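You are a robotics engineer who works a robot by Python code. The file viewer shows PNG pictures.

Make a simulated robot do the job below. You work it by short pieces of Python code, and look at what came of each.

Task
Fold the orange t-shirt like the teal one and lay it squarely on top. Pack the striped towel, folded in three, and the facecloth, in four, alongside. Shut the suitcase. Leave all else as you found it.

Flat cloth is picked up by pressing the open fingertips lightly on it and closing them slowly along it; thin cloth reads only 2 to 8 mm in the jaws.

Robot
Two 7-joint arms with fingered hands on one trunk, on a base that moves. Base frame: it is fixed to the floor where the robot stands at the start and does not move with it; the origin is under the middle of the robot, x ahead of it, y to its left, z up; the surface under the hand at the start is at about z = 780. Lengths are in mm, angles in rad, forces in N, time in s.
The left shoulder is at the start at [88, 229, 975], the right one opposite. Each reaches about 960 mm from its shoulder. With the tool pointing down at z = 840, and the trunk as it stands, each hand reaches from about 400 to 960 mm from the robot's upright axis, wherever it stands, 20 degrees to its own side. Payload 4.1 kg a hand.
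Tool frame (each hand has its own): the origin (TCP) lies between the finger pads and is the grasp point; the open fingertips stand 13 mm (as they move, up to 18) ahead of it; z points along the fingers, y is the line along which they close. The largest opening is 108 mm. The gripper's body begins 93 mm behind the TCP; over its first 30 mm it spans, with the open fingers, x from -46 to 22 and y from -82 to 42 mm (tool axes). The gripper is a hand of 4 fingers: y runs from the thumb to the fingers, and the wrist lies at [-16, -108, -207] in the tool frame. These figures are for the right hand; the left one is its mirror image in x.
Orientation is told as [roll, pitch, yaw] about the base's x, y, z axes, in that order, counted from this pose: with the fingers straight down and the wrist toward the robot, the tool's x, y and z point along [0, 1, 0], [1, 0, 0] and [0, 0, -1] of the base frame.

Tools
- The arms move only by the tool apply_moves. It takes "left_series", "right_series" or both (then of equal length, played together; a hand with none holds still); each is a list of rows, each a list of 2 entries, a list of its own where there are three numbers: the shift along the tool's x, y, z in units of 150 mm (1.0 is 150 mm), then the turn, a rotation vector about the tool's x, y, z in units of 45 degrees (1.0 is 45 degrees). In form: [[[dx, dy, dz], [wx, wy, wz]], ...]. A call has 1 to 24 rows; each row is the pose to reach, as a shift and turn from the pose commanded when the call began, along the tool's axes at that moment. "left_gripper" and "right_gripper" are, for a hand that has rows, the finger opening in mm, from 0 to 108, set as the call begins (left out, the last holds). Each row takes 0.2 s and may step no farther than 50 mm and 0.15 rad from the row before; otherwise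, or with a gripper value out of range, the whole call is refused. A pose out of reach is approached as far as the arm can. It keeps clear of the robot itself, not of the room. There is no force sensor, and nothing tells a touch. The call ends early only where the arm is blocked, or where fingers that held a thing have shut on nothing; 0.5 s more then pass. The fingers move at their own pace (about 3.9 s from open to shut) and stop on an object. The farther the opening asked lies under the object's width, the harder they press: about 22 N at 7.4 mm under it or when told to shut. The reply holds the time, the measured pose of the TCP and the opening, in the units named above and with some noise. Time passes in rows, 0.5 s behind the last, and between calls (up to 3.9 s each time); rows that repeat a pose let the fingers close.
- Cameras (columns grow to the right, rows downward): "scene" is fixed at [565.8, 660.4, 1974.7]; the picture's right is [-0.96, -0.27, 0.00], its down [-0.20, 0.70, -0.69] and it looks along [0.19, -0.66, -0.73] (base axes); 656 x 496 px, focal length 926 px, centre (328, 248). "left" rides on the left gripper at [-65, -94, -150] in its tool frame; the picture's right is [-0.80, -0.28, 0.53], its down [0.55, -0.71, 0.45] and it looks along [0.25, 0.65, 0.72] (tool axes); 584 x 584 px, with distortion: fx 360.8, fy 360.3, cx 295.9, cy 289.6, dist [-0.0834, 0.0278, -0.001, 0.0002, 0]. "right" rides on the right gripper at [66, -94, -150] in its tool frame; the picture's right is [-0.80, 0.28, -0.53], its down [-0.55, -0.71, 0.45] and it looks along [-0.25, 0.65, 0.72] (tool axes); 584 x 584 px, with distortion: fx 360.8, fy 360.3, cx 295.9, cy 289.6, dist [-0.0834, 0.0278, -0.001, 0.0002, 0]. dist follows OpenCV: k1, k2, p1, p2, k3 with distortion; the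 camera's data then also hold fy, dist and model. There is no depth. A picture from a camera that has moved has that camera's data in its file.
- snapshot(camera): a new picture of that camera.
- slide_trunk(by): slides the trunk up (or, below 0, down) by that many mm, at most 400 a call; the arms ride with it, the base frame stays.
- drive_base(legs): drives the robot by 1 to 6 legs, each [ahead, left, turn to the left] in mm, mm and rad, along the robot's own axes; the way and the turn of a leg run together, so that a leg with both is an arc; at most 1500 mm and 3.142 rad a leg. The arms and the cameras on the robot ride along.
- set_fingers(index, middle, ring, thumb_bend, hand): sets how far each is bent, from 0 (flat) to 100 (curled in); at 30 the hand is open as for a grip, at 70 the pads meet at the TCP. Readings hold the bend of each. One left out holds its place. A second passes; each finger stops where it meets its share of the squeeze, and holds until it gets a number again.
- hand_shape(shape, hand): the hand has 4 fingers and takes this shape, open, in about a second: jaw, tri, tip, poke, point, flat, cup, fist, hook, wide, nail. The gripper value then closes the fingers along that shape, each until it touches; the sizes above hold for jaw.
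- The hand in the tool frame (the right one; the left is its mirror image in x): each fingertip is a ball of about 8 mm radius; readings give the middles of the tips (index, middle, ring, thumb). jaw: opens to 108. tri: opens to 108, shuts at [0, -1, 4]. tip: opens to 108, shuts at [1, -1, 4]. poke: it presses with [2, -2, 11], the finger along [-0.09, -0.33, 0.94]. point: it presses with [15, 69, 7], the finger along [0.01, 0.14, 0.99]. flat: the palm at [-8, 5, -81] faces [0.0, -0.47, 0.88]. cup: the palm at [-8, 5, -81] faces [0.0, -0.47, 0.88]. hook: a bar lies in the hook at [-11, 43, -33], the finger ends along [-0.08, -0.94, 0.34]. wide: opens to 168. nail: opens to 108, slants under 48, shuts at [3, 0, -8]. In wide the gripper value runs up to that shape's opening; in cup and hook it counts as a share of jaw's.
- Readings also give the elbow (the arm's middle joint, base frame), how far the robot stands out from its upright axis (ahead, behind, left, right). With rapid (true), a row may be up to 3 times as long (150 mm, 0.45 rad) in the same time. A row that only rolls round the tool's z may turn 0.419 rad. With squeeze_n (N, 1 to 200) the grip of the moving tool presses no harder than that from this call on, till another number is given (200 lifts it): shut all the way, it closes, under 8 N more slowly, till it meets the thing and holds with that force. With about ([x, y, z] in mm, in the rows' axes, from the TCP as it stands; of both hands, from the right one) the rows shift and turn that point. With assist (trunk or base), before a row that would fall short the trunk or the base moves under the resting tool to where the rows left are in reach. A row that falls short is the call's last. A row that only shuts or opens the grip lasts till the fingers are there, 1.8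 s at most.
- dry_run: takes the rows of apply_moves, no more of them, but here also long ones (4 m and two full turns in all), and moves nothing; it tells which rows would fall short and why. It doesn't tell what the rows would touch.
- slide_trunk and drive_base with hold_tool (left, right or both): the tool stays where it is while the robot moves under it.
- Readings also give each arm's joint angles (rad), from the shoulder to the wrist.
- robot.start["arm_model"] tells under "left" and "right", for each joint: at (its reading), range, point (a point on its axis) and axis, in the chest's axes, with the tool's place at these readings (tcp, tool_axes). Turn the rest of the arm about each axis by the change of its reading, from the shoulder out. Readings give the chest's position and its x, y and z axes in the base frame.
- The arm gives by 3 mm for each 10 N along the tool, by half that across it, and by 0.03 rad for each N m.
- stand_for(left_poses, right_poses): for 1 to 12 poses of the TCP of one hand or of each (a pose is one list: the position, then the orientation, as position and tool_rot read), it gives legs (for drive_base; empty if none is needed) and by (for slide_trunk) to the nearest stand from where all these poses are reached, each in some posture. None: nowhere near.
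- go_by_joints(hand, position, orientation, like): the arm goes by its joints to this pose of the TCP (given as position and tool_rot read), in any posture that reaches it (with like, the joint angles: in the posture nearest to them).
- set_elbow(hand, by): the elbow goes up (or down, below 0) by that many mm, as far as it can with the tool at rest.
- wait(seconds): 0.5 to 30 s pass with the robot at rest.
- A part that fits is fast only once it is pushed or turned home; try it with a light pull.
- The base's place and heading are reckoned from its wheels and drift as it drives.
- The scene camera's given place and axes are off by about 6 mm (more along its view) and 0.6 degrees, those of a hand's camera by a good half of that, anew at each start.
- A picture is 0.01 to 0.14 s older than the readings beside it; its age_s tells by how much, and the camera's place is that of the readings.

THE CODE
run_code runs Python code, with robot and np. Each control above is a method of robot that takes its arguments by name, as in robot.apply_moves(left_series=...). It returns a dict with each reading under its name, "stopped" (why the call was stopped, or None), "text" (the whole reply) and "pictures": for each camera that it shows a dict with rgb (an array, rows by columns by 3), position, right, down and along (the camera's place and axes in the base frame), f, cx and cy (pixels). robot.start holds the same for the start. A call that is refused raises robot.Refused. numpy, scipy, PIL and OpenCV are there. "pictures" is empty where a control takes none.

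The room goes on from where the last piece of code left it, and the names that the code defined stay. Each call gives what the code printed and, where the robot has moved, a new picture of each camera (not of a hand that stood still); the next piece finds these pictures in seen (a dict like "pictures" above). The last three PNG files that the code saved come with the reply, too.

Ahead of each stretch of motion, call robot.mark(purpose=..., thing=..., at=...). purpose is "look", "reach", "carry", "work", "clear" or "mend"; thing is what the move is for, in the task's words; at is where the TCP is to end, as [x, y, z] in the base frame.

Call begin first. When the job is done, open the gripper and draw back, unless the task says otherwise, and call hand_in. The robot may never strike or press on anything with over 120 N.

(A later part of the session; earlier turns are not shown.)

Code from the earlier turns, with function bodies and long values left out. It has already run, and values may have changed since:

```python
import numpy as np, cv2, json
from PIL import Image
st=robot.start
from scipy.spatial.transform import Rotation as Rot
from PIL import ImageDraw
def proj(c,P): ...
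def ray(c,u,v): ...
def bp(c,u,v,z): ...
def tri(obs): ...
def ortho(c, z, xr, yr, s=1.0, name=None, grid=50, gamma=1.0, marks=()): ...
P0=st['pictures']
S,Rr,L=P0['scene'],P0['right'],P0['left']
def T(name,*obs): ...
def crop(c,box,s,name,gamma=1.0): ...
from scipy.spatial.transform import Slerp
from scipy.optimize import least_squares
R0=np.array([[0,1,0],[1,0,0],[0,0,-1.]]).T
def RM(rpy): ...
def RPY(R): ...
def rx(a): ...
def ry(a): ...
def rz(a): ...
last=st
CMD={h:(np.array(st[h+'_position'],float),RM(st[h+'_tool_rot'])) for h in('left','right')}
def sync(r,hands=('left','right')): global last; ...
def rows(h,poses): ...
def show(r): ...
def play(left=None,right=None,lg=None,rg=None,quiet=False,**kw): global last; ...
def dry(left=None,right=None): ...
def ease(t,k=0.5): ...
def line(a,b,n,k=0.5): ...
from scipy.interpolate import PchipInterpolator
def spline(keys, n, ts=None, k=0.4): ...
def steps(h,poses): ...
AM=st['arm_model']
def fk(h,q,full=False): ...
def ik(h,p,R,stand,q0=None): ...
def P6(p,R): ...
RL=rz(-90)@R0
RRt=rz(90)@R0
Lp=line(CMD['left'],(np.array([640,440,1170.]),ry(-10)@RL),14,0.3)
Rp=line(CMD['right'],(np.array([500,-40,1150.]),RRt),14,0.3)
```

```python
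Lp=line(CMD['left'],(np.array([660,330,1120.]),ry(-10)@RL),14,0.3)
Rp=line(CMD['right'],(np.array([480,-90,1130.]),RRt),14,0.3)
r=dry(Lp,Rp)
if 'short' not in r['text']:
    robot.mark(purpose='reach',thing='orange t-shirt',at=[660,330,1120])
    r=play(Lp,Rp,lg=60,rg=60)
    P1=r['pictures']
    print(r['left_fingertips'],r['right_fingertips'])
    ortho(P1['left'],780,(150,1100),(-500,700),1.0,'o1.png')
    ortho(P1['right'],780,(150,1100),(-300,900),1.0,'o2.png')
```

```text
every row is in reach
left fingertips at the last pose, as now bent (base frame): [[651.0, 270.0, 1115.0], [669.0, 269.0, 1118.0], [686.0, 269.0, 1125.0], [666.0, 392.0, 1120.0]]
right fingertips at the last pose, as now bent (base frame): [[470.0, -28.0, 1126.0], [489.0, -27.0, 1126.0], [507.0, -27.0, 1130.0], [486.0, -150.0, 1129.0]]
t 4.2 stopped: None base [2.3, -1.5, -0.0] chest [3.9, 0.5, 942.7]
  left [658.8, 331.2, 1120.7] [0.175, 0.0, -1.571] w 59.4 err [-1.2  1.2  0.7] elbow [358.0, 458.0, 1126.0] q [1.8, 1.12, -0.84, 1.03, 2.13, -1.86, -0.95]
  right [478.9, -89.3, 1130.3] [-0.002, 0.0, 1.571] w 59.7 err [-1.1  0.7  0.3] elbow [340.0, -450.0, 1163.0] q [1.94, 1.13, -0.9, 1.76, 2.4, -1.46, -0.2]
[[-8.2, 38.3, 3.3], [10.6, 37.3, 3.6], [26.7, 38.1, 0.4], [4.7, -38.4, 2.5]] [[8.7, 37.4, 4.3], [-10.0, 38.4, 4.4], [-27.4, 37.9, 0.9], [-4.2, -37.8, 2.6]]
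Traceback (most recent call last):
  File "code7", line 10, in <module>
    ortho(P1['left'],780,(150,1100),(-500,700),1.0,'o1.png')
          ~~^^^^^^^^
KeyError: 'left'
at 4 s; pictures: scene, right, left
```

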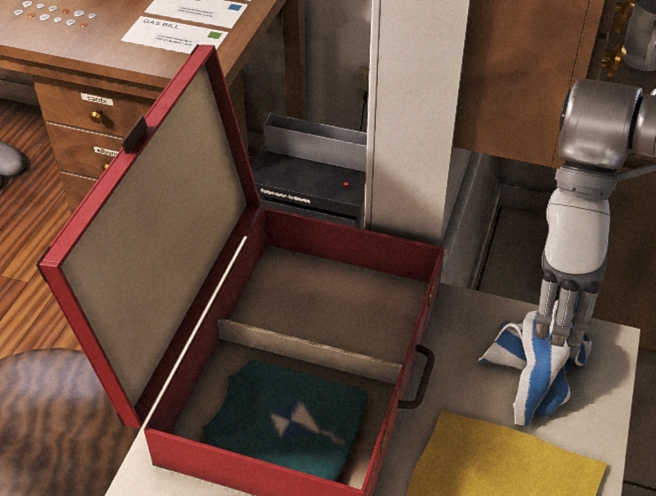

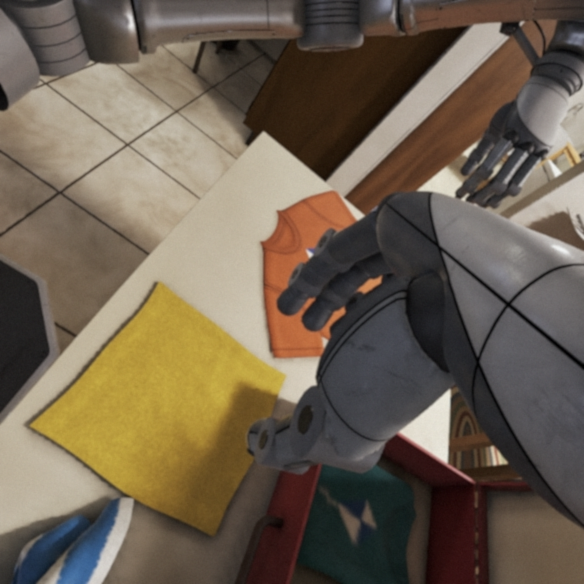

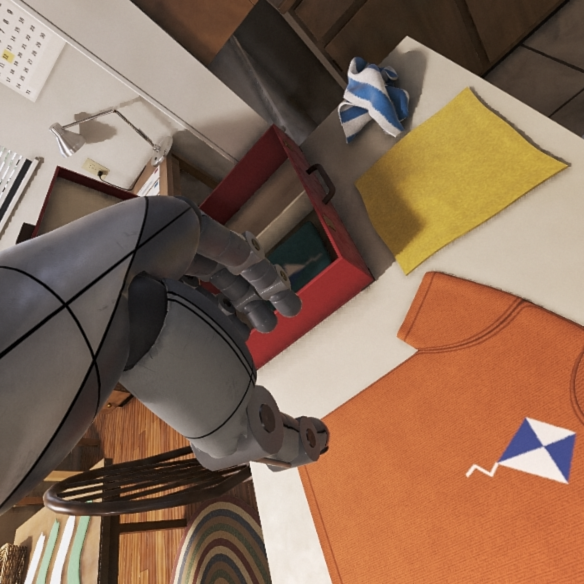

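```python
P1=dict(seen)
ortho(P1['left'],780,(150,1100),(-500,700),1.0,'o1.png')
ortho(P1['right'],780,(150,1100),(-300,900),1.0,'o2.png')
ortho(P1['scene'],780,(250,700),(-450,100),2.0,'o3.png')
def T1(name,*obs):
    P,e=tri(obs); print(name,P.round(0),np.round(e,1)); return P
S1,R1,L1=P1['scene'],P1['right'],P1['left']
T1('face NR',(S1,606,462),(R1,28,425),(L1,470,87))
T1('face FR',(S1,439,411),(R1,213,534),(L1,355,184))
T1('face NL',(R1,158,281),(L1,570,165))
T1('face FL',(R1,284,376),(L1,406,275),(L,497,422))
T1('table NR',(S1,640,329),(L1,408,37))
T1('sleeve',(R1,273,356),(L1,427,271),(L,496.5,450))
T1('sleeve2',(L1,397,336),(L,426,410))
T1('kite top',(L1,574,432),(L,338,540))
```

```text
face NR [ 361. -126.  779.] [4.1 7.8 4.2]
face FR [ 615. -148.  777.] [2.3 7.9 6.7]
face NL [380. 121. 778.] [6.8 6.8]
face FL [636.  99. 778.] [10.7  7.6  5.4]
table NR [ 332. -394.  778.] [3.3 3.3]
sleeve [605. 120. 781.] [12.1  9.2  5.7]
sleeve2 [698. 179. 795.] [2. 2.]
kite top [590. 382. 797.] [1.4 1.4]
at 4 s; pictures: o1.png, o2.png, o3.png
```

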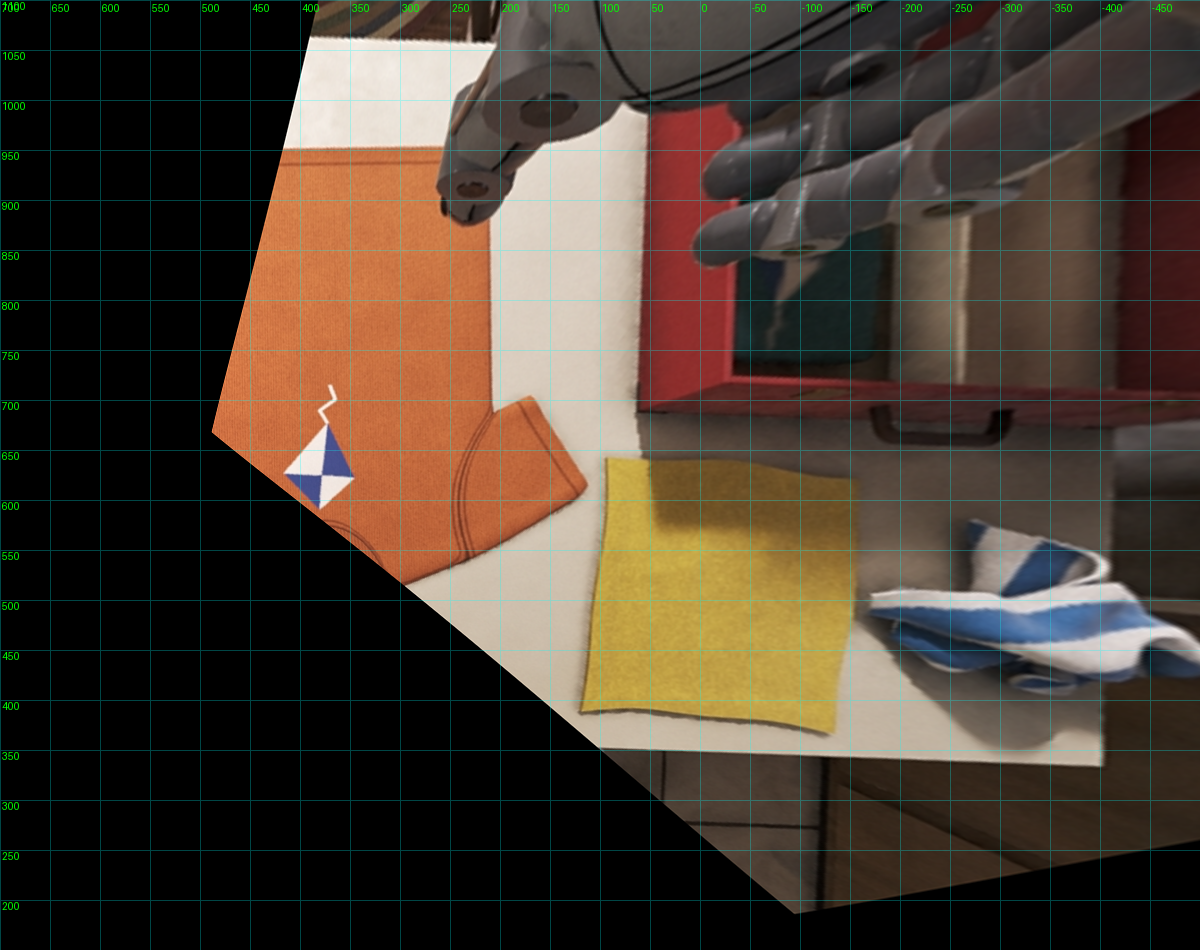

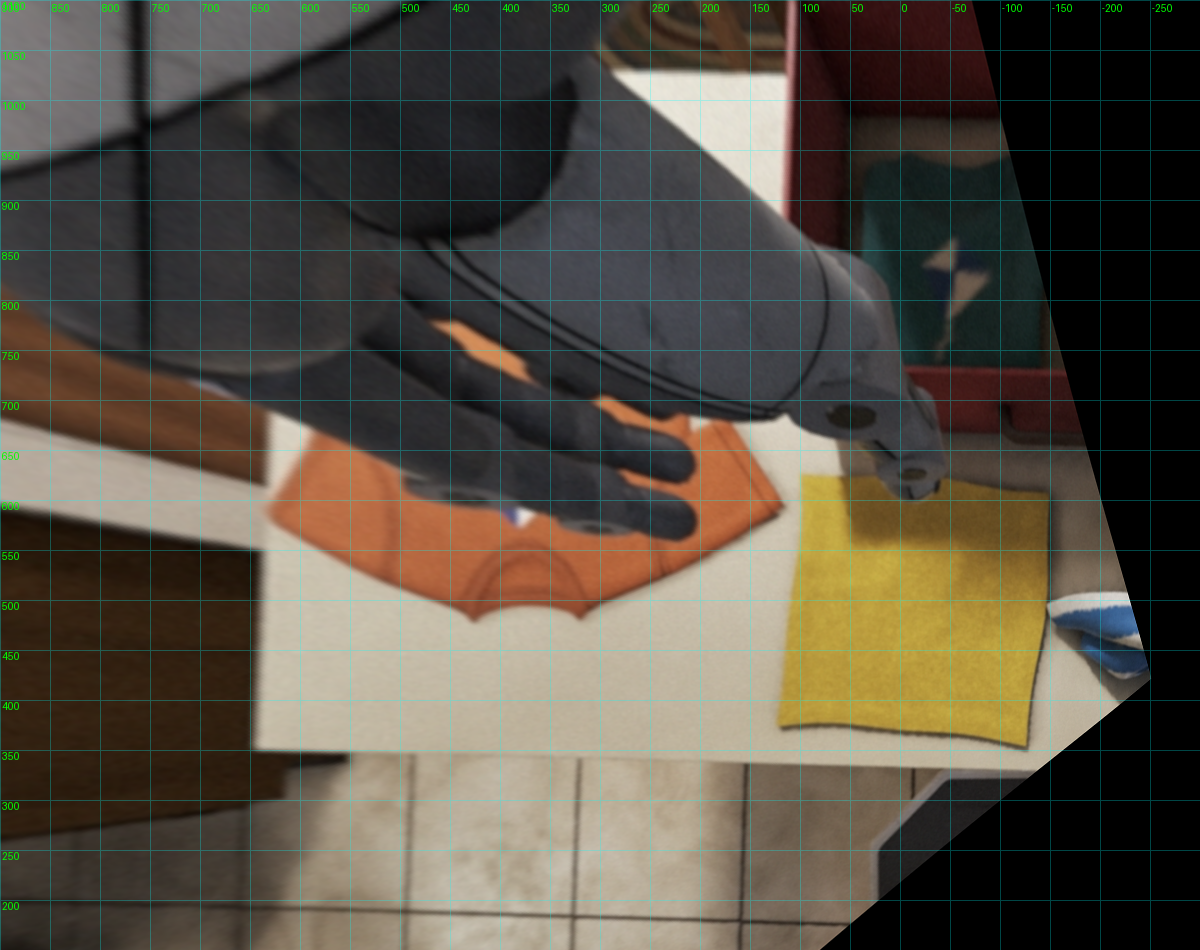

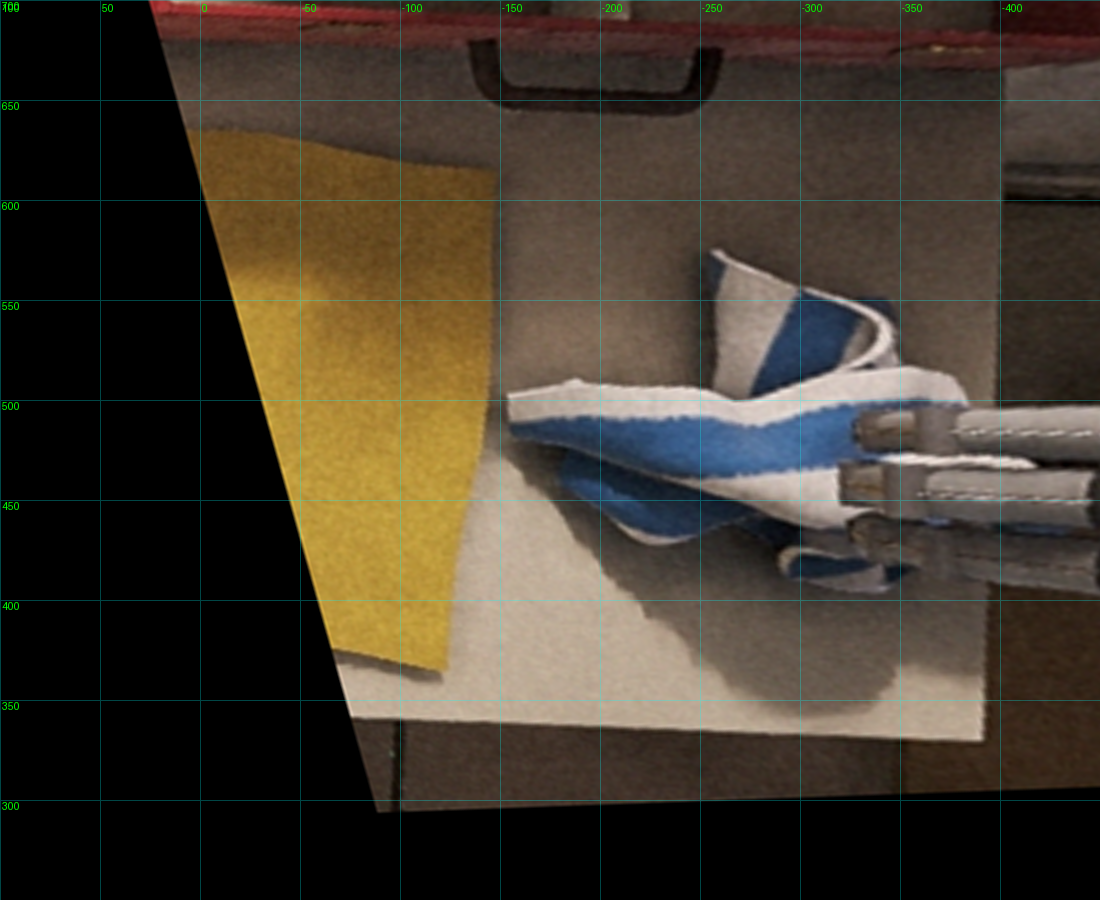

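```python
ortho(R1,0,(-500,1200),(-300,2200),0.45,'o1.png',grid=200,gamma=0.7)
ortho(L1,0,(-500,1200),(-1500,600),0.5,'o2.png',grid=200,gamma=0.6)
for z in (200,300,400):
    print(z,bp(R1,45,280,z).round(),bp(R1,58,352,z).round(),bp(R1,0,258,z).round())
crop(R1,(0,0,400,440),2.6,'c1.png',0.7)
```

```text
200 [ 77. 276. 200.] [231. 122. 200.] [-49. 264. 200.]
300 [108. 234. 300.] [248.  94. 300.] [ -6. 222. 300.]
400 [139. 192. 400.] [265.  66. 400.] [ 37. 181. 400.]
at 4 s; pictures: o1.png, o2.png, c1.png
```

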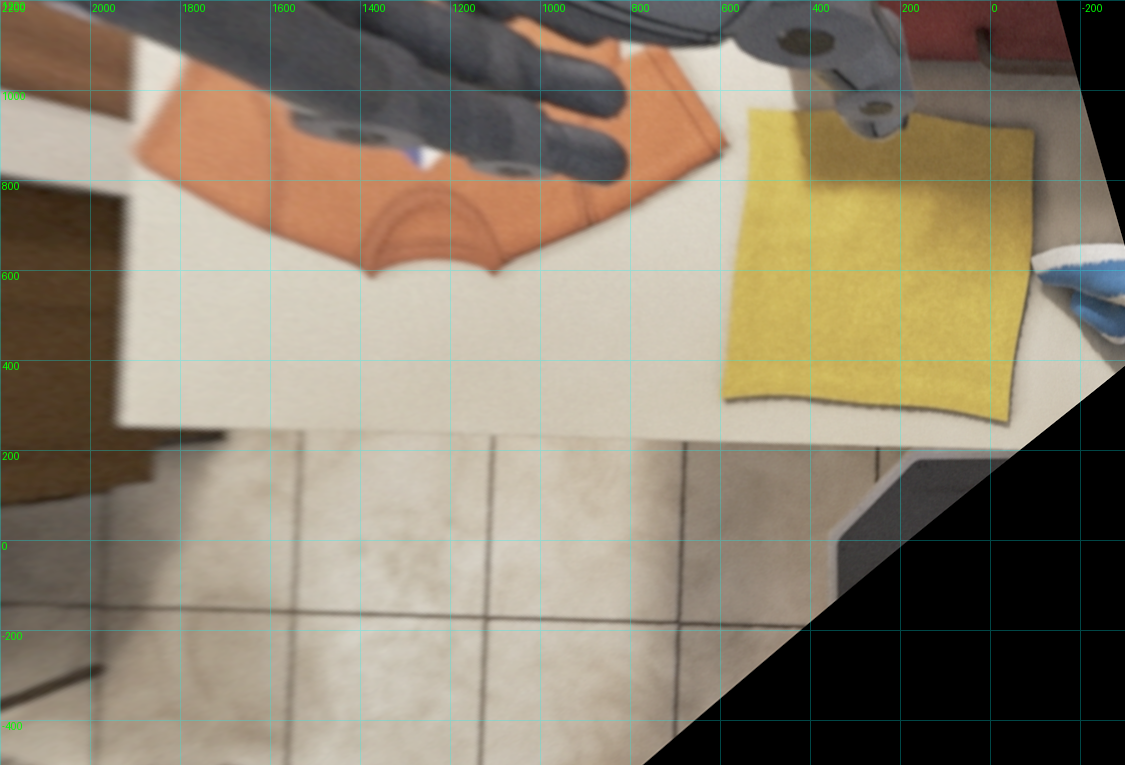

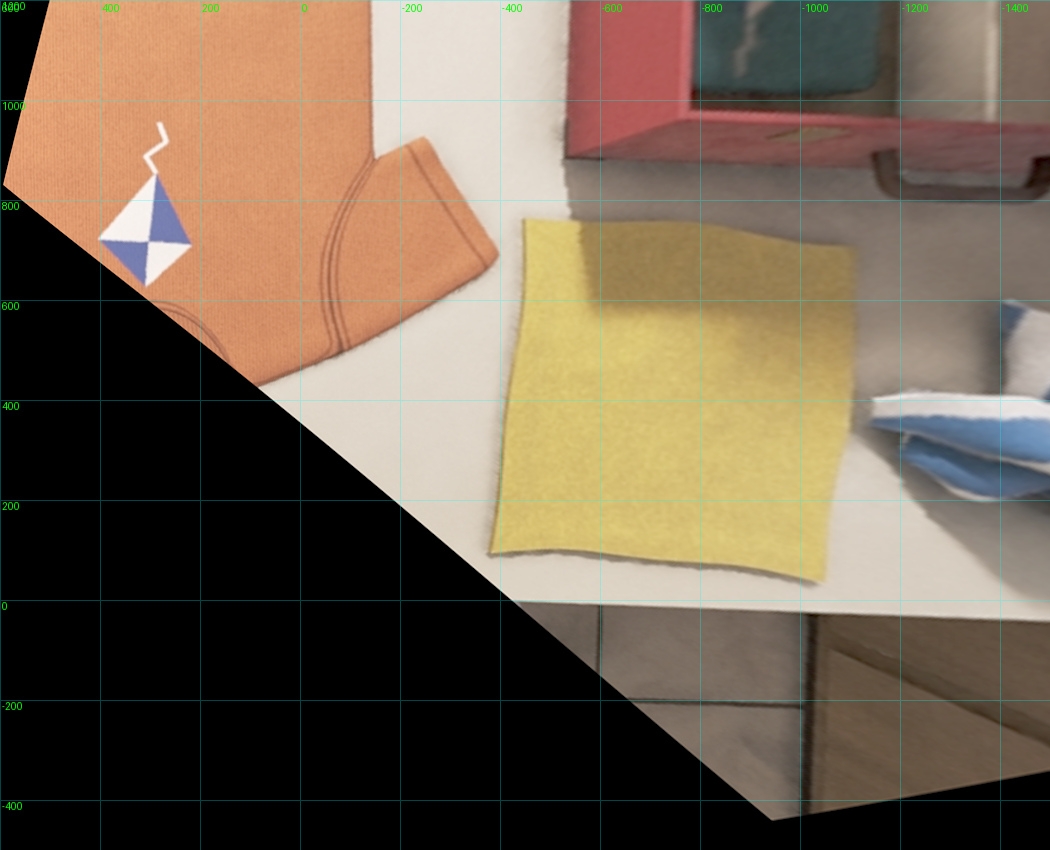

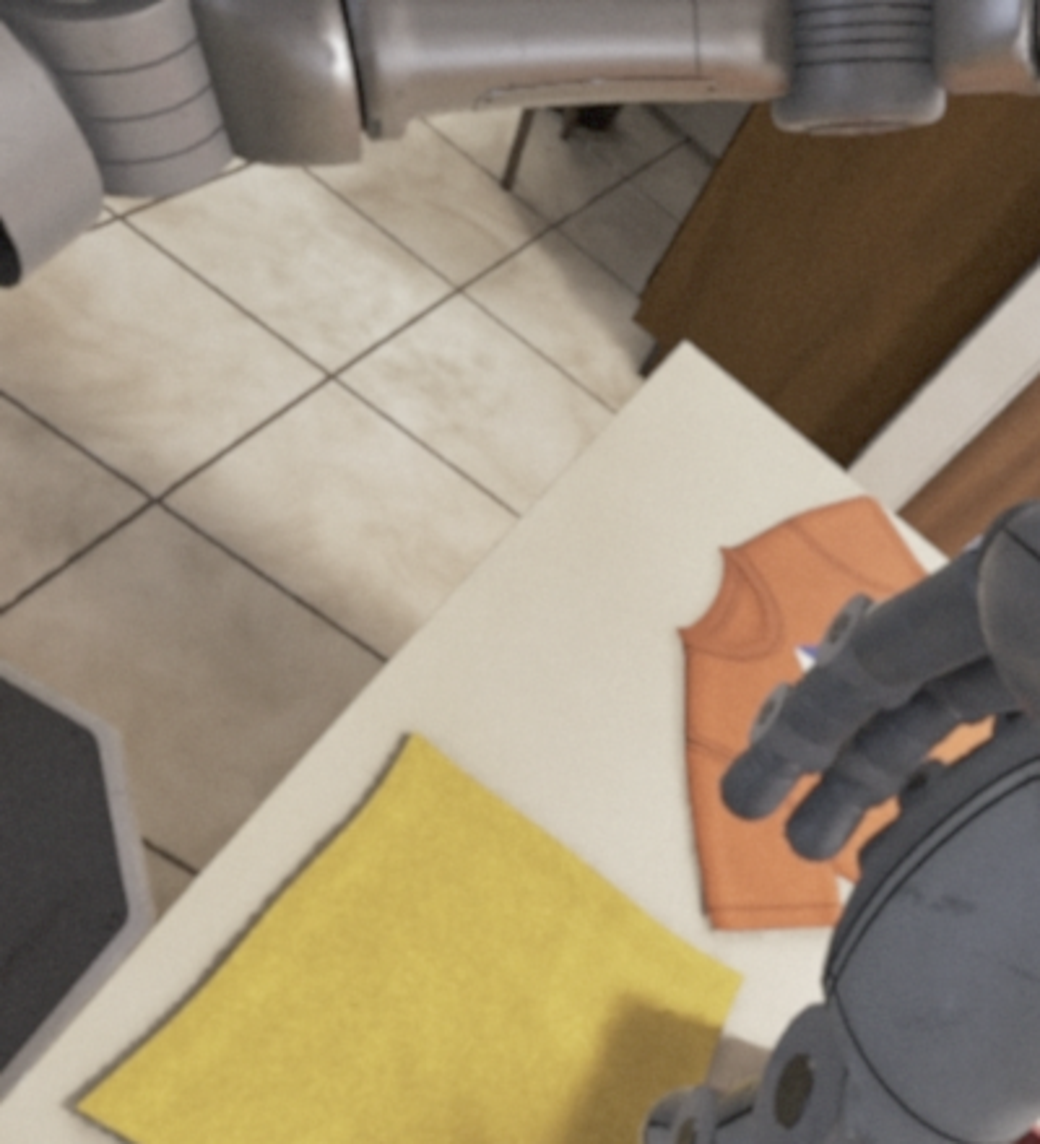

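```python
V={'S0':S1,'L0':L,'R0':Rr,'L1':L1,'R1':R1}
OBS={
'fNR':{'S0':(606,462),'R1':(29,425),'L1':(470,87)},
'fFR':{'S0':(439,411),'R1':(213,534),'L1':(355,184)},
'fNL':{'R1':(158,281),'L1':(570,165)},
'fFL':{'R1':(284,376),'L1':(406,275),'L0':(497,422)},
'tNR':{'S0':(640,329),'L1':(408,37)},
'slv':{'R1':(273,356),'L1':(427,271),'L0':(496.5,450)},
'slv2':{'L1':(397,336),'L0':(426,410)},
'kT':{'L1':(574,432),'L0':(338,540)},
'kR':{'L1':(528,417),'L0':(350,510)},
'kL':{'L1':(571,483),'L0':(312,524)},
'cFR':{'S0':(443,248),'R0':(186,400),'L1':(275,124)},
'cBR':{'S0':(262,207),'R0':(269,255)},
'cBL':{'S0':(145,429),'R0':(52,94),'L0':(386,212)},
'cFLb':{'L0':(497,382),'L1':(374,279)},
'lidR':{'S0':(214,46),'R0':(393,116)},
'lidL':{'S0':(50,266),'L0':(278,40)},
'div':{'S0':(220,320),'R0':(162,199),'L0':(516,149)},
'kite':{'S0':(291,421),'R0':(36,219),'L0':(513,261),'R1':(355,513)},
'tow1':{'S0':(478,361),'R0':(38,427),'L1':(347,143)},
'brown':{'S0':(565,169),'R0':(216,564)},
}
def sheet(items,name,r=10,s=7,cols=8):
    W=(2*r+1)*s; n=len(items); I=Image.new('RGB',(cols*W,((n+cols-1)//cols)*W))
    for i,(lab,c,(u,v)) in enumerate(items):
        M=np.array([[1/s,0,u-(W-1)/2/s],[0,1/s,v-(W-1)/2/s]])
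        p=cv2.warpAffine(c['rgb'],M,(W,W),flags=cv2.INTER_CUBIC|cv2.WARP_INVERSE_MAP)
        p=(255*(p/255.)**0.6).astype(np.uint8); p=Image.fromarray(p); D=ImageDraw.Draw(p)
        m=(W-1)/2; D.line([(m-5,m),(m+5,m)],fill=(0,255,0)); D.line([(m,m-5),(m,m+5)],fill=(0,255,0)); D.text((2,2),lab,fill=(0,255,0))
        I.paste(p,((i%cols)*W,(i//cols)*W))
    I.save(name)
sheet([(f'{k} {v}',V[v],uv) for k,o in OBS.items() for v,uv in o.items()],'c1.png')
```

```text
at 4 s; pictures: c1.png
```

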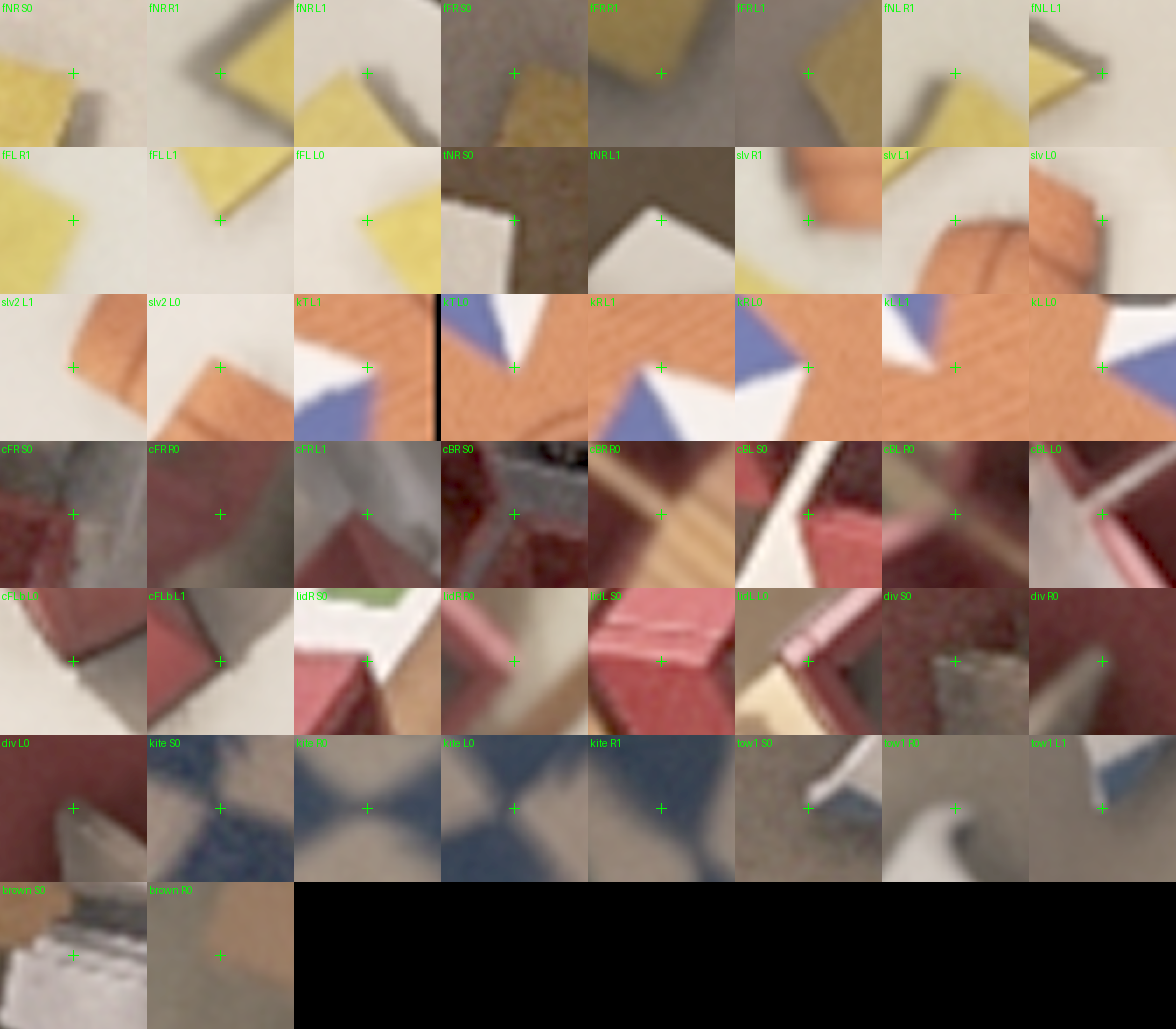

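```python
COR={'fNR':{'S0':(.7,.4),'R1':(-.2,.3),'L1':(-2.4,-.7)},'fFR':{'S0':(1.1,-2.1),'R1':(1,2.4),'L1':(-1.1,-2.1)},'fNL':{'R1':(.3,0),'L1':(-1.4,0)},
'fFL':{'R1':(2.1,-1.3),'L1':(-.3,.1),'L0':(-.9,0)},'tNR':{'S0':(.3,-.6),'L1':(-1.3,-2.1)},'slv2':{'L1':(-.7,.6),'L0':(-1.1,-1.7)},
'kT':{'L1':(2.1,.4),'L0':(-.1,1.3)},'kR':{'L1':(-2.9,-.6),'L0':(.4,-1)},'kL':{'L1':(-2.6,.9),'L0':(-.1,.6)},
'cFR':{'S0':(.4,-1.5),'L1':(-2,-.4)},'cBL':{'S0':(-1.4,-1.3),'L0':(-2.4,.1)},'cFLb':{'L0':(-.7,1),'L1':(.3,1)},
'lidR':{'S0':(-.1,-.9),'R0':(.9,1)},'lidL':{'S0':(7,.9),'L0':(-4,-.9)},'div':{'S0':(-2.7,-.6),'R0':(.4,-2.3),'L0':(-.4,-1.9)},
'kite':{'S0':(-.3,-1.1),'R0':(-.3,-.3),'L0':(-1.3,-.4),'R1':(5.3,7.7)},'tow1':{'S0':(0,-1.6),'R0':(1.9,-.4),'L1':(-.7,0)}}
OB={k:{v:tuple(np.add(OBS[k][v],d)) for v,d in o.items()} for k,o in COR.items()}
CAL={'S':np.zeros(6),'L':np.zeros(6),'R':np.zeros(6)}
def cal(c,k,par=None):
    par=CAL[k] if par is None else par
    B=np.stack([c['right'],c['down'],c['along']],1); B=Rot.from_matrix(B).as_matrix()
    B2=B@Rot.from_rotvec(par[3:]).as_matrix()
    d=dict(c); d['position']=c['position']+B@par[:3]; d['right'],d['down'],d['along']=B2.T; return d
def bundle(OB,V,zs={},verbose=True):
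    keys=list(OB); X0=[tri([(V[v],*uv) for v,uv in OB[k].items()])[0] for k in keys]
    def res(x):
        par={'S':x[:6],'L':x[6:12],'R':x[12:18]}; X=x[18:].reshape(-1,3); C={v:cal(V[v],v[0],par[v[0]]) for v in V}; r=[]
        for k,P in zip(keys,X):
            for v,uv in OB[k].items(): r+=list((proj(C[v],P)-uv)/0.6)
            if k in zs: r.append((P[2]-zs[k][0])/zs[k][1])
        r+=list(par['S']/np.array([4,4,8,.007,.007,.007]))
        for h in 'LR': r+=list(par[h]/np.array([2.2,2.2,3,.005,.005,.005]))
        return np.array(r)
    s=least_squares(res,np.r_[np.zeros(18),np.ravel(X0)],loss='soft_l1',f_scale=2,x_scale='jac')
    x=s.x; CAL.update(S=x[:6],L=x[6:12],R=x[12:18]); X=dict(zip(keys,x[18:].reshape(-1,3)))
    if verbose:
        for h in CAL: print(h,CAL[h][:3].round(1),np.degrees(CAL[h][3:]).round(2))
        for k in keys: print(k,X[k].round(1),{v:np.round(proj(cal(V[v],v[0]),X[k])-uv,1).tolist() for v,uv in OB[k].items()})
    return X
X=bundle(OB,V)
```

```text
S [ 1.5  0.4 -7.1] [ 0.2  -0.04  0.13]
L [ 1.4 -0.3 -1.3] [0.1  0.27 0.08]
R [2.1 0.4 1.9] [-0.34  0.83 -0.04]
fNR [ 364.  -122.7  785.5] {'S0': [-0.1, 0.1], 'R1': [-0.1, -0.1], 'L1': [-0.1, -0.0]}
fFR [ 614.7 -147.8  786.4] {'S0': [0.3, 0.3], 'R1': [-0.1, 0.0], 'L1': [-0.7, 0.2]}
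fNL [385.2 124.3 782.5] {'R1': [0.0, 0.0], 'L1': [0.0, -0.0]}
fFL [637.5 100.2 784.8] {'R1': [0.3, 0.2], 'L1': [0.0, 0.0], 'L0': [0.1, 0.3]}
tNR [ 327.  -397.5  779.2] {'S0': [-0.2, -0.1], 'L1': [0.2, -0.1]}
slv2 [699.2 176.3 787.1] {'L1': [-0.0, 0.0], 'L0': [0.0, 0.0]}
kT [587.  383.8 787. ] {'L1': [-0.0, 0.0], 'L0': [0.0, 0.0]}
kR [619.  348.2 784.9] {'L1': [-0.3, 0.2], 'L0': [0.1, 0.4]}
kL [623.  419.5 784.1] {'L1': [0.3, -0.2], 'L0': [-0.2, -0.5]}
cFR [ 666.8 -406.1  871.1] {'S0': [-0.1, -0.0], 'L1': [0.1, -0.1]}
cBL [1001.1   56.   878.2] {'S0': [0.2, 0.6], 'L0': [0.1, -0.9]}
cFLb [682.9  69.6 785.4] {'L0': [-0.1, -0.1], 'L1': [0.2, -0.1]}
lidR [1042.8 -413.7 1191.8] {'S0': [-0.0, -0.2], 'R0': [-0.2, 0.0]}
lidL [1059.    56.5 1193.7] {'S0': [0.0, -0.2], 'L0': [-0.0, 0.1]}
div [ 986.6 -187.4  835.7] {'S0': [0.3, -0.7], 'R0': [0.1, 0.3], 'L0': [-0.7, 0.5]}
kite [826.7 -59.7 799.4] {'S0': [-0.3, 0.2], 'R0': [0.1, -0.2], 'L0': [0.6, 0.1], 'R1': [0.2, -0.1]}
tow1 [ 574.9 -255.8  788. ] {'S0': [-0.1, -0.1], 'R0': [0.0, -0.1], 'L1': [0.4, -0.1]}
at 4 s; pictures: none, as the robot has not moved
```

```python
def C(name,src=None):
    src=seen if src is None else src
    return cal(src[name],name[0].upper())
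ortho(C('left',P0),785,(450,1000),(80,700),1.8,'o1.png',grid=50)
ortho(C('right',P1),785,(450,1000),(80,700),1.8,'o2.png',grid=50)
ortho(C('left',P1),785,(450,1000),(80,700),1.8,'o3.png',grid=50)
```

```text
at 4 s; pictures: o1.png, o2.png, o3.png
```

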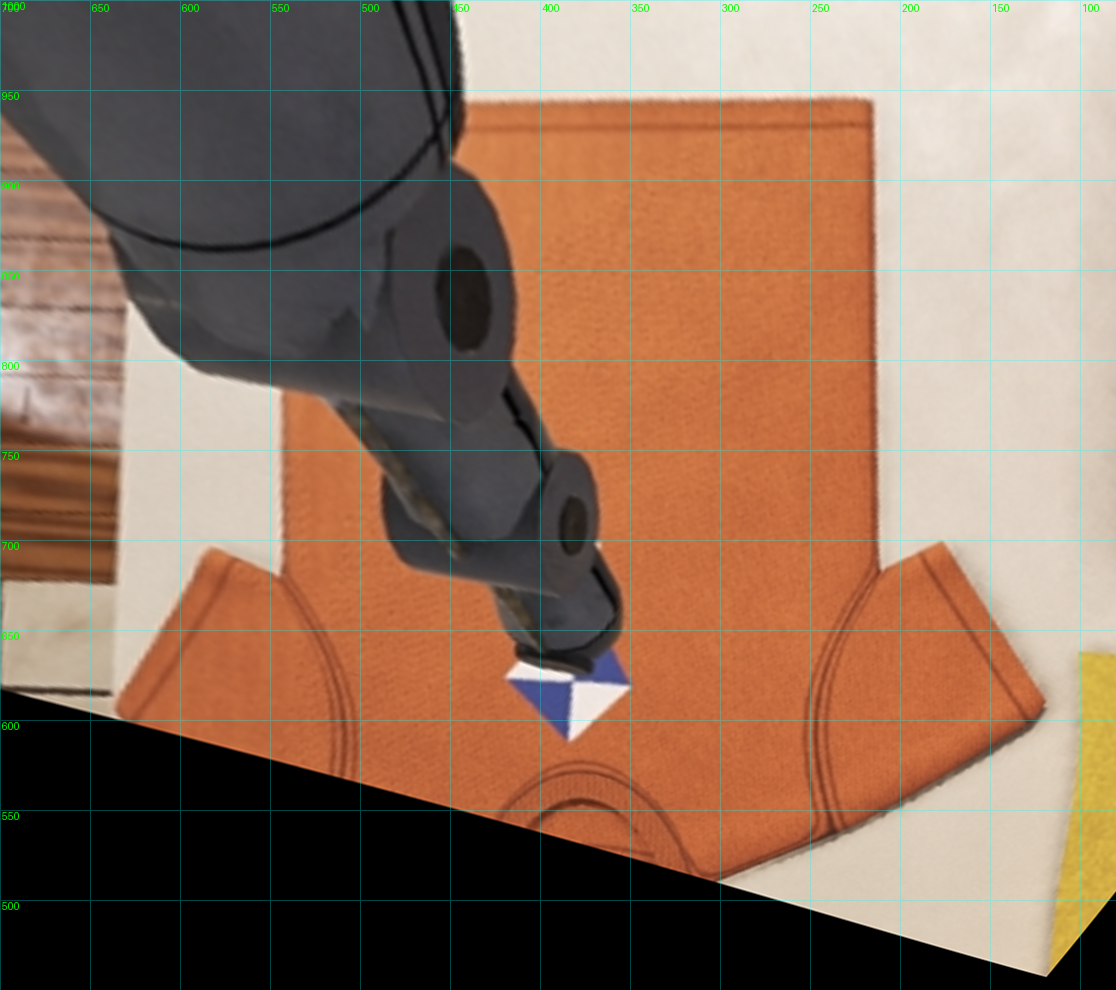

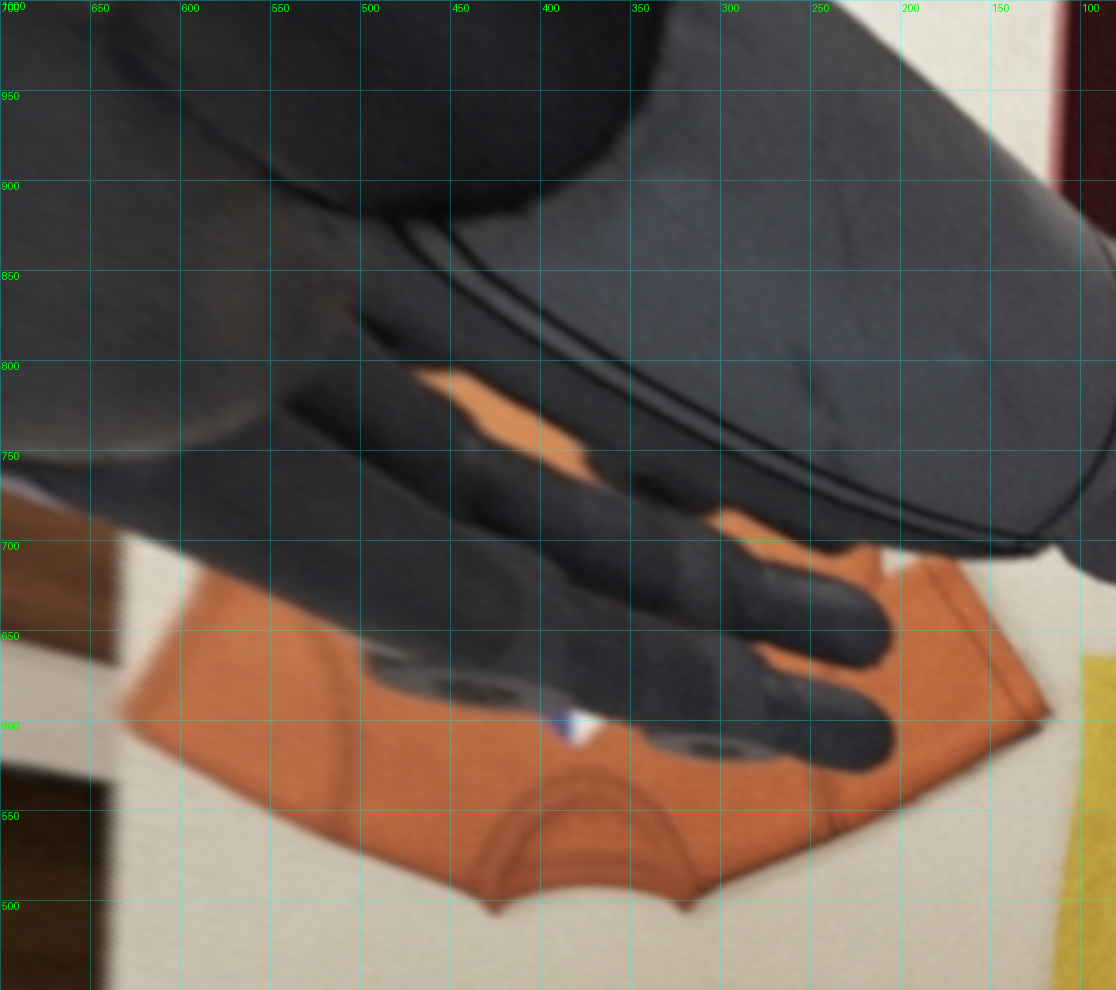

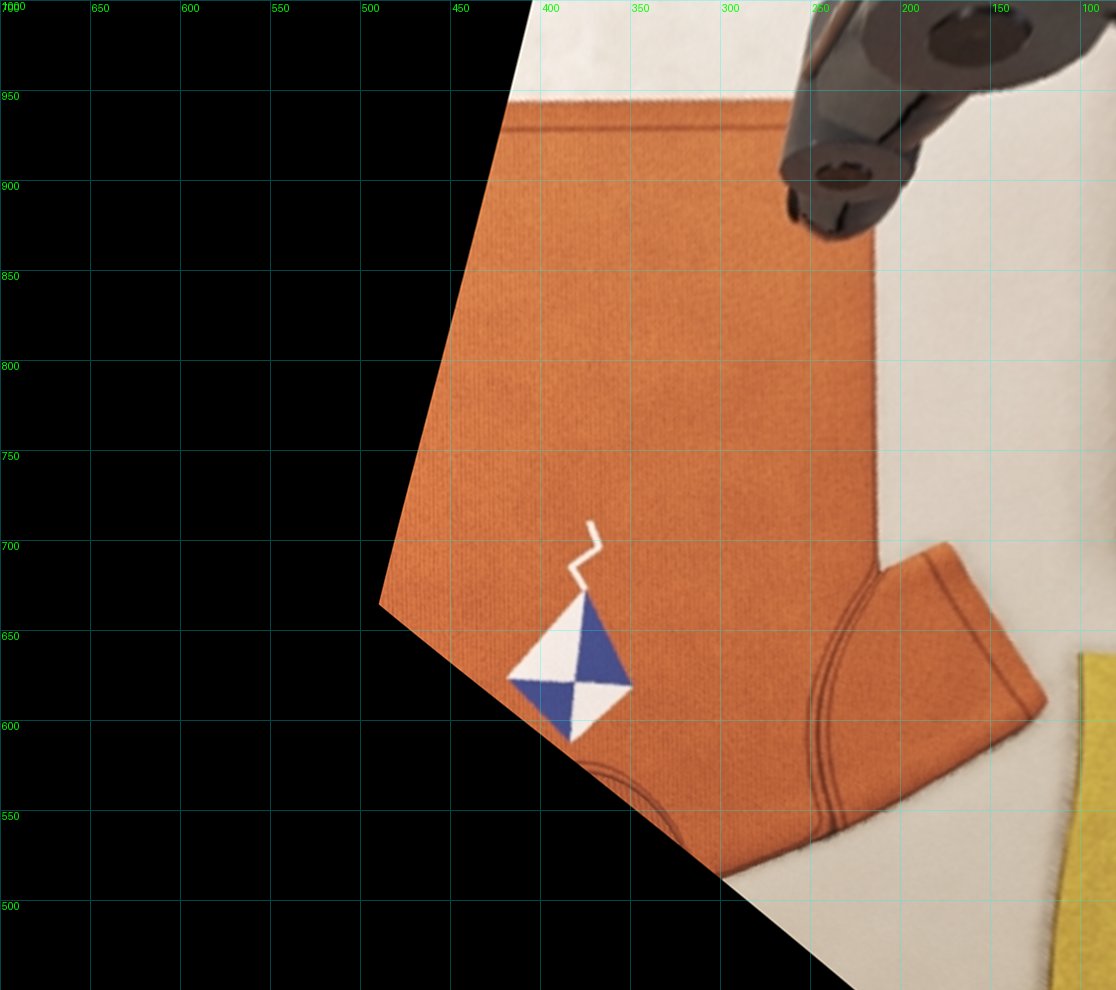

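```python
def evalstand(stand,Ls,Rs,v=False):
    out=[]
    for h,ps in(('left',Ls),('right',Rs)):
        q=np.array(last[h+'_joint angles']); w=0; mm=9; el=[]
        lo,hi=np.array(AM[h]['range']).T
        for p,R in ps:
            e,q,pts=ik(h,p,R,stand,q); w=max(w,e); mm=min(mm,np.min(np.minimum(q-lo,hi-q)))
            el.append(round(q[3],2))
            if v: print(h,np.round(p),round(e,1),q.round(2),pts[3].round())
        out.append((round(w,1),round(float(mm),2),float(min(el)) if el else None))
    return out
for tilt in (0,8):
  Lk=[([918,466,792],ry(-tilt)@RL),([880,500,1000],ry(-tilt)@RL),([838,600,1160],ry(-tilt)@RL),([838,400,970],ry(-tilt)@RL),([838,215,800],ry(-tilt)@RL)]
  Rk=[([545,464,792],RRt),([507,500,1000],RRt),([465,600,1160],RRt),([465,400,970],RRt),([465,215,800],RRt)]
  for hd in (-20,-30):
    for y0 in (330,400):
      for cz in (1040,1120):
        print(tilt,hd,y0,cz,evalstand((75,y0,np.radians(hd),cz),Lk,Rk))
```

```text
0 -20 330 1040 [(np.float64(0.0), 0.05, 0.73), (np.float64(0.0), 0.19, 1.31)]
0 -20 330 1120 [(np.float64(0.0), 0.22, 0.76), (np.float64(0.0), 0.25, 1.51)]
0 -20 400 1040 [(np.float64(0.0), 0.15, 0.91), (np.float64(0.0), 0.2, 1.54)]
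0 -20 400 1120 [(np.float64(0.0), 0.32, 0.79), (np.float64(0.0), 0.25, 1.71)]
0 -30 330 1040 [(np.float64(0.0), 0.05, 0.92), (np.float64(0.0), 0.28, 1.15)]
0 -30 330 1120 [(np.float64(0.0), 0.25, 1.02), (np.float64(0.0), 0.29, 1.35)]
0 -30 400 1040 [(np.float64(0.0), 0.15, 1.08), (np.float64(0.0), 0.35, 1.38)]
0 -30 400 1120 [(np.float64(0.0), 0.34, 1.07), (np.float64(0.0), 0.4, 1.57)]
8 -20 330 1040 [(np.float64(0.0), 0.19, 1.0), (np.float64(0.0), 0.19, 1.31)]
8 -20 330 1120 [(np.float64(0.0), 0.35, 1.05), (np.float64(0.0), 0.25, 1.51)]
8 -20 400 1040 [(np.float64(0.0), 0.26, 1.13), (np.float64(0.0), 0.2, 1.54)]
8 -20 400 1120 [(np.float64(0.0), 0.44, 1.07), (np.float64(0.0), 0.25, 1.71)]
8 -30 330 1040 [(np.float64(0.0), 0.18, 1.11), (np.float64(0.0), 0.28, 1.15)]
8 -30 330 1120 [(np.float64(0.0), 0.41, 1.23), (np.float64(0.0), 0.29, 1.35)]
8 -30 400 1040 [(np.float64(0.0), 0.26, 1.25), (np.float64(0.0), 0.35, 1.38)]
8 -30 400 1120 [(np.float64(0.0), 0.49, 1.27), (np.float64(0.0), 0.4, 1.57)]
at 4 s; pictures: none, as the robot has not moved
```

```python
def leg_to(x,y,hd):
    x0,y0,h0=last['robot x, y, heading']; th=hd-h0
    d=(rz(np.degrees(h0)).T@np.array([x-x0,y-y0,0]))[:2]
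    if abs(th)>1e-3:
        Vm=np.array([[np.sin(th)/th,-(1-np.cos(th))/th],[(1-np.cos(th))/th,np.sin(th)/th]]); d=np.linalg.solve(Vm,d)
    return [float(d[0]),float(d[1]),float(th)]
lg=leg_to(72,400,np.radians(-20)); print(lg)
robot.mark(purpose='reach',thing='orange t-shirt',at=[805,486,1120])
r=robot.drive_base(legs=[lg]); sync(r); show(r)
r=robot.slide_trunk(by=175,hold_tool='both'); sync(r); show(r)
```

```text
[-1.0841386966778441, 409.5798452381096, -0.3490658503988659]
t 6.8 stopped: None base [71.1, 395.2, -0.356] chest [73.7, 396.4, 942.6]
  left [802.4, 479.4, 1121.2] [0.174, 0.002, -1.925] w 59.4 err [0. 0. 0.] elbow [565.0, 703.1, 1126.0] q [1.8, 1.12, -0.84, 1.03, 2.13, -1.86, -0.95]
  right [488.1, 147.3, 1130.2] [-0.002, 0.0, 1.216] w 59.7 err [0. 0. 0.] elbow [233.0, -142.0, 1163.0] q [1.94, 1.13, -0.9, 1.76, 2.4, -1.46, -0.2]
t 9.9 stopped: None base [71.1, 395.3, -0.356] chest [74.6, 397.5, 1117.5]
  left [802.9, 481.1, 1119.7] [0.173, 0.0, -1.923] w 59.4 err [0. 0. 0.] elbow [558.0, 783.0, 1212.0] q [1.42, 1.28, -0.86, 1.48, 2.16, -1.5, -0.98]
  right [488.6, 148.4, 1129.6] [-0.002, 0.002, 1.218] w 59.7 err [0. 0. 0.] elbow [215.0, -186.0, 1268.0] q [1.67, 1.23, -1.0, 2.16, 2.21, -1.13, -0.21]
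at 10 s; pictures: scene, right, left
```

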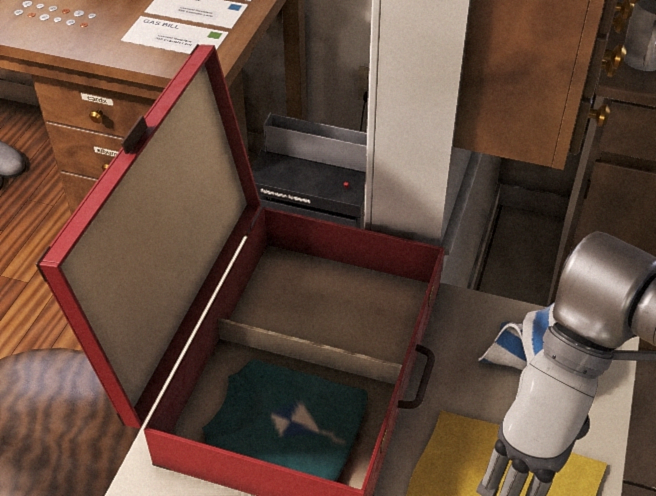

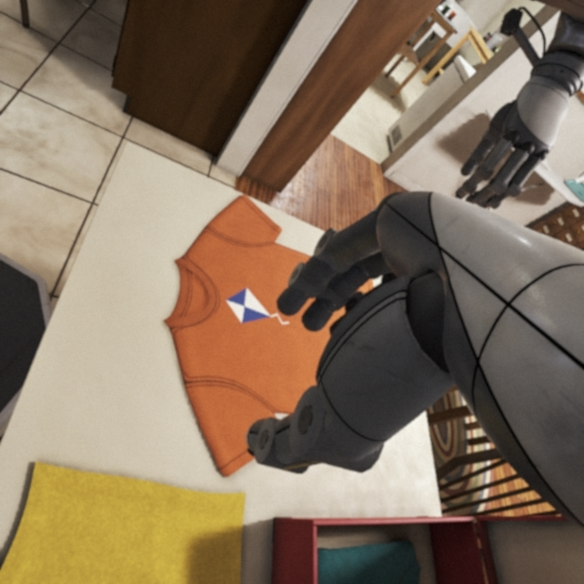

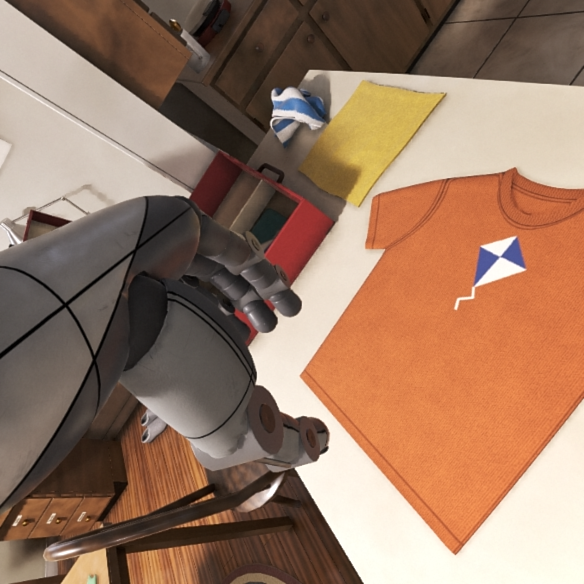

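```python
P2=dict(seen)
ortho(C('left'),785,(450,1000),(80,700),1.8,'o1.png',grid=50)
ortho(C('right'),785,(450,1000),(80,700),1.8,'o2.png',grid=50)
crop(seen['left'],(350,140,584,300),5,'c1.png')
```

```text
at 10 s; pictures: o1.png, o2.png, c1.png
```

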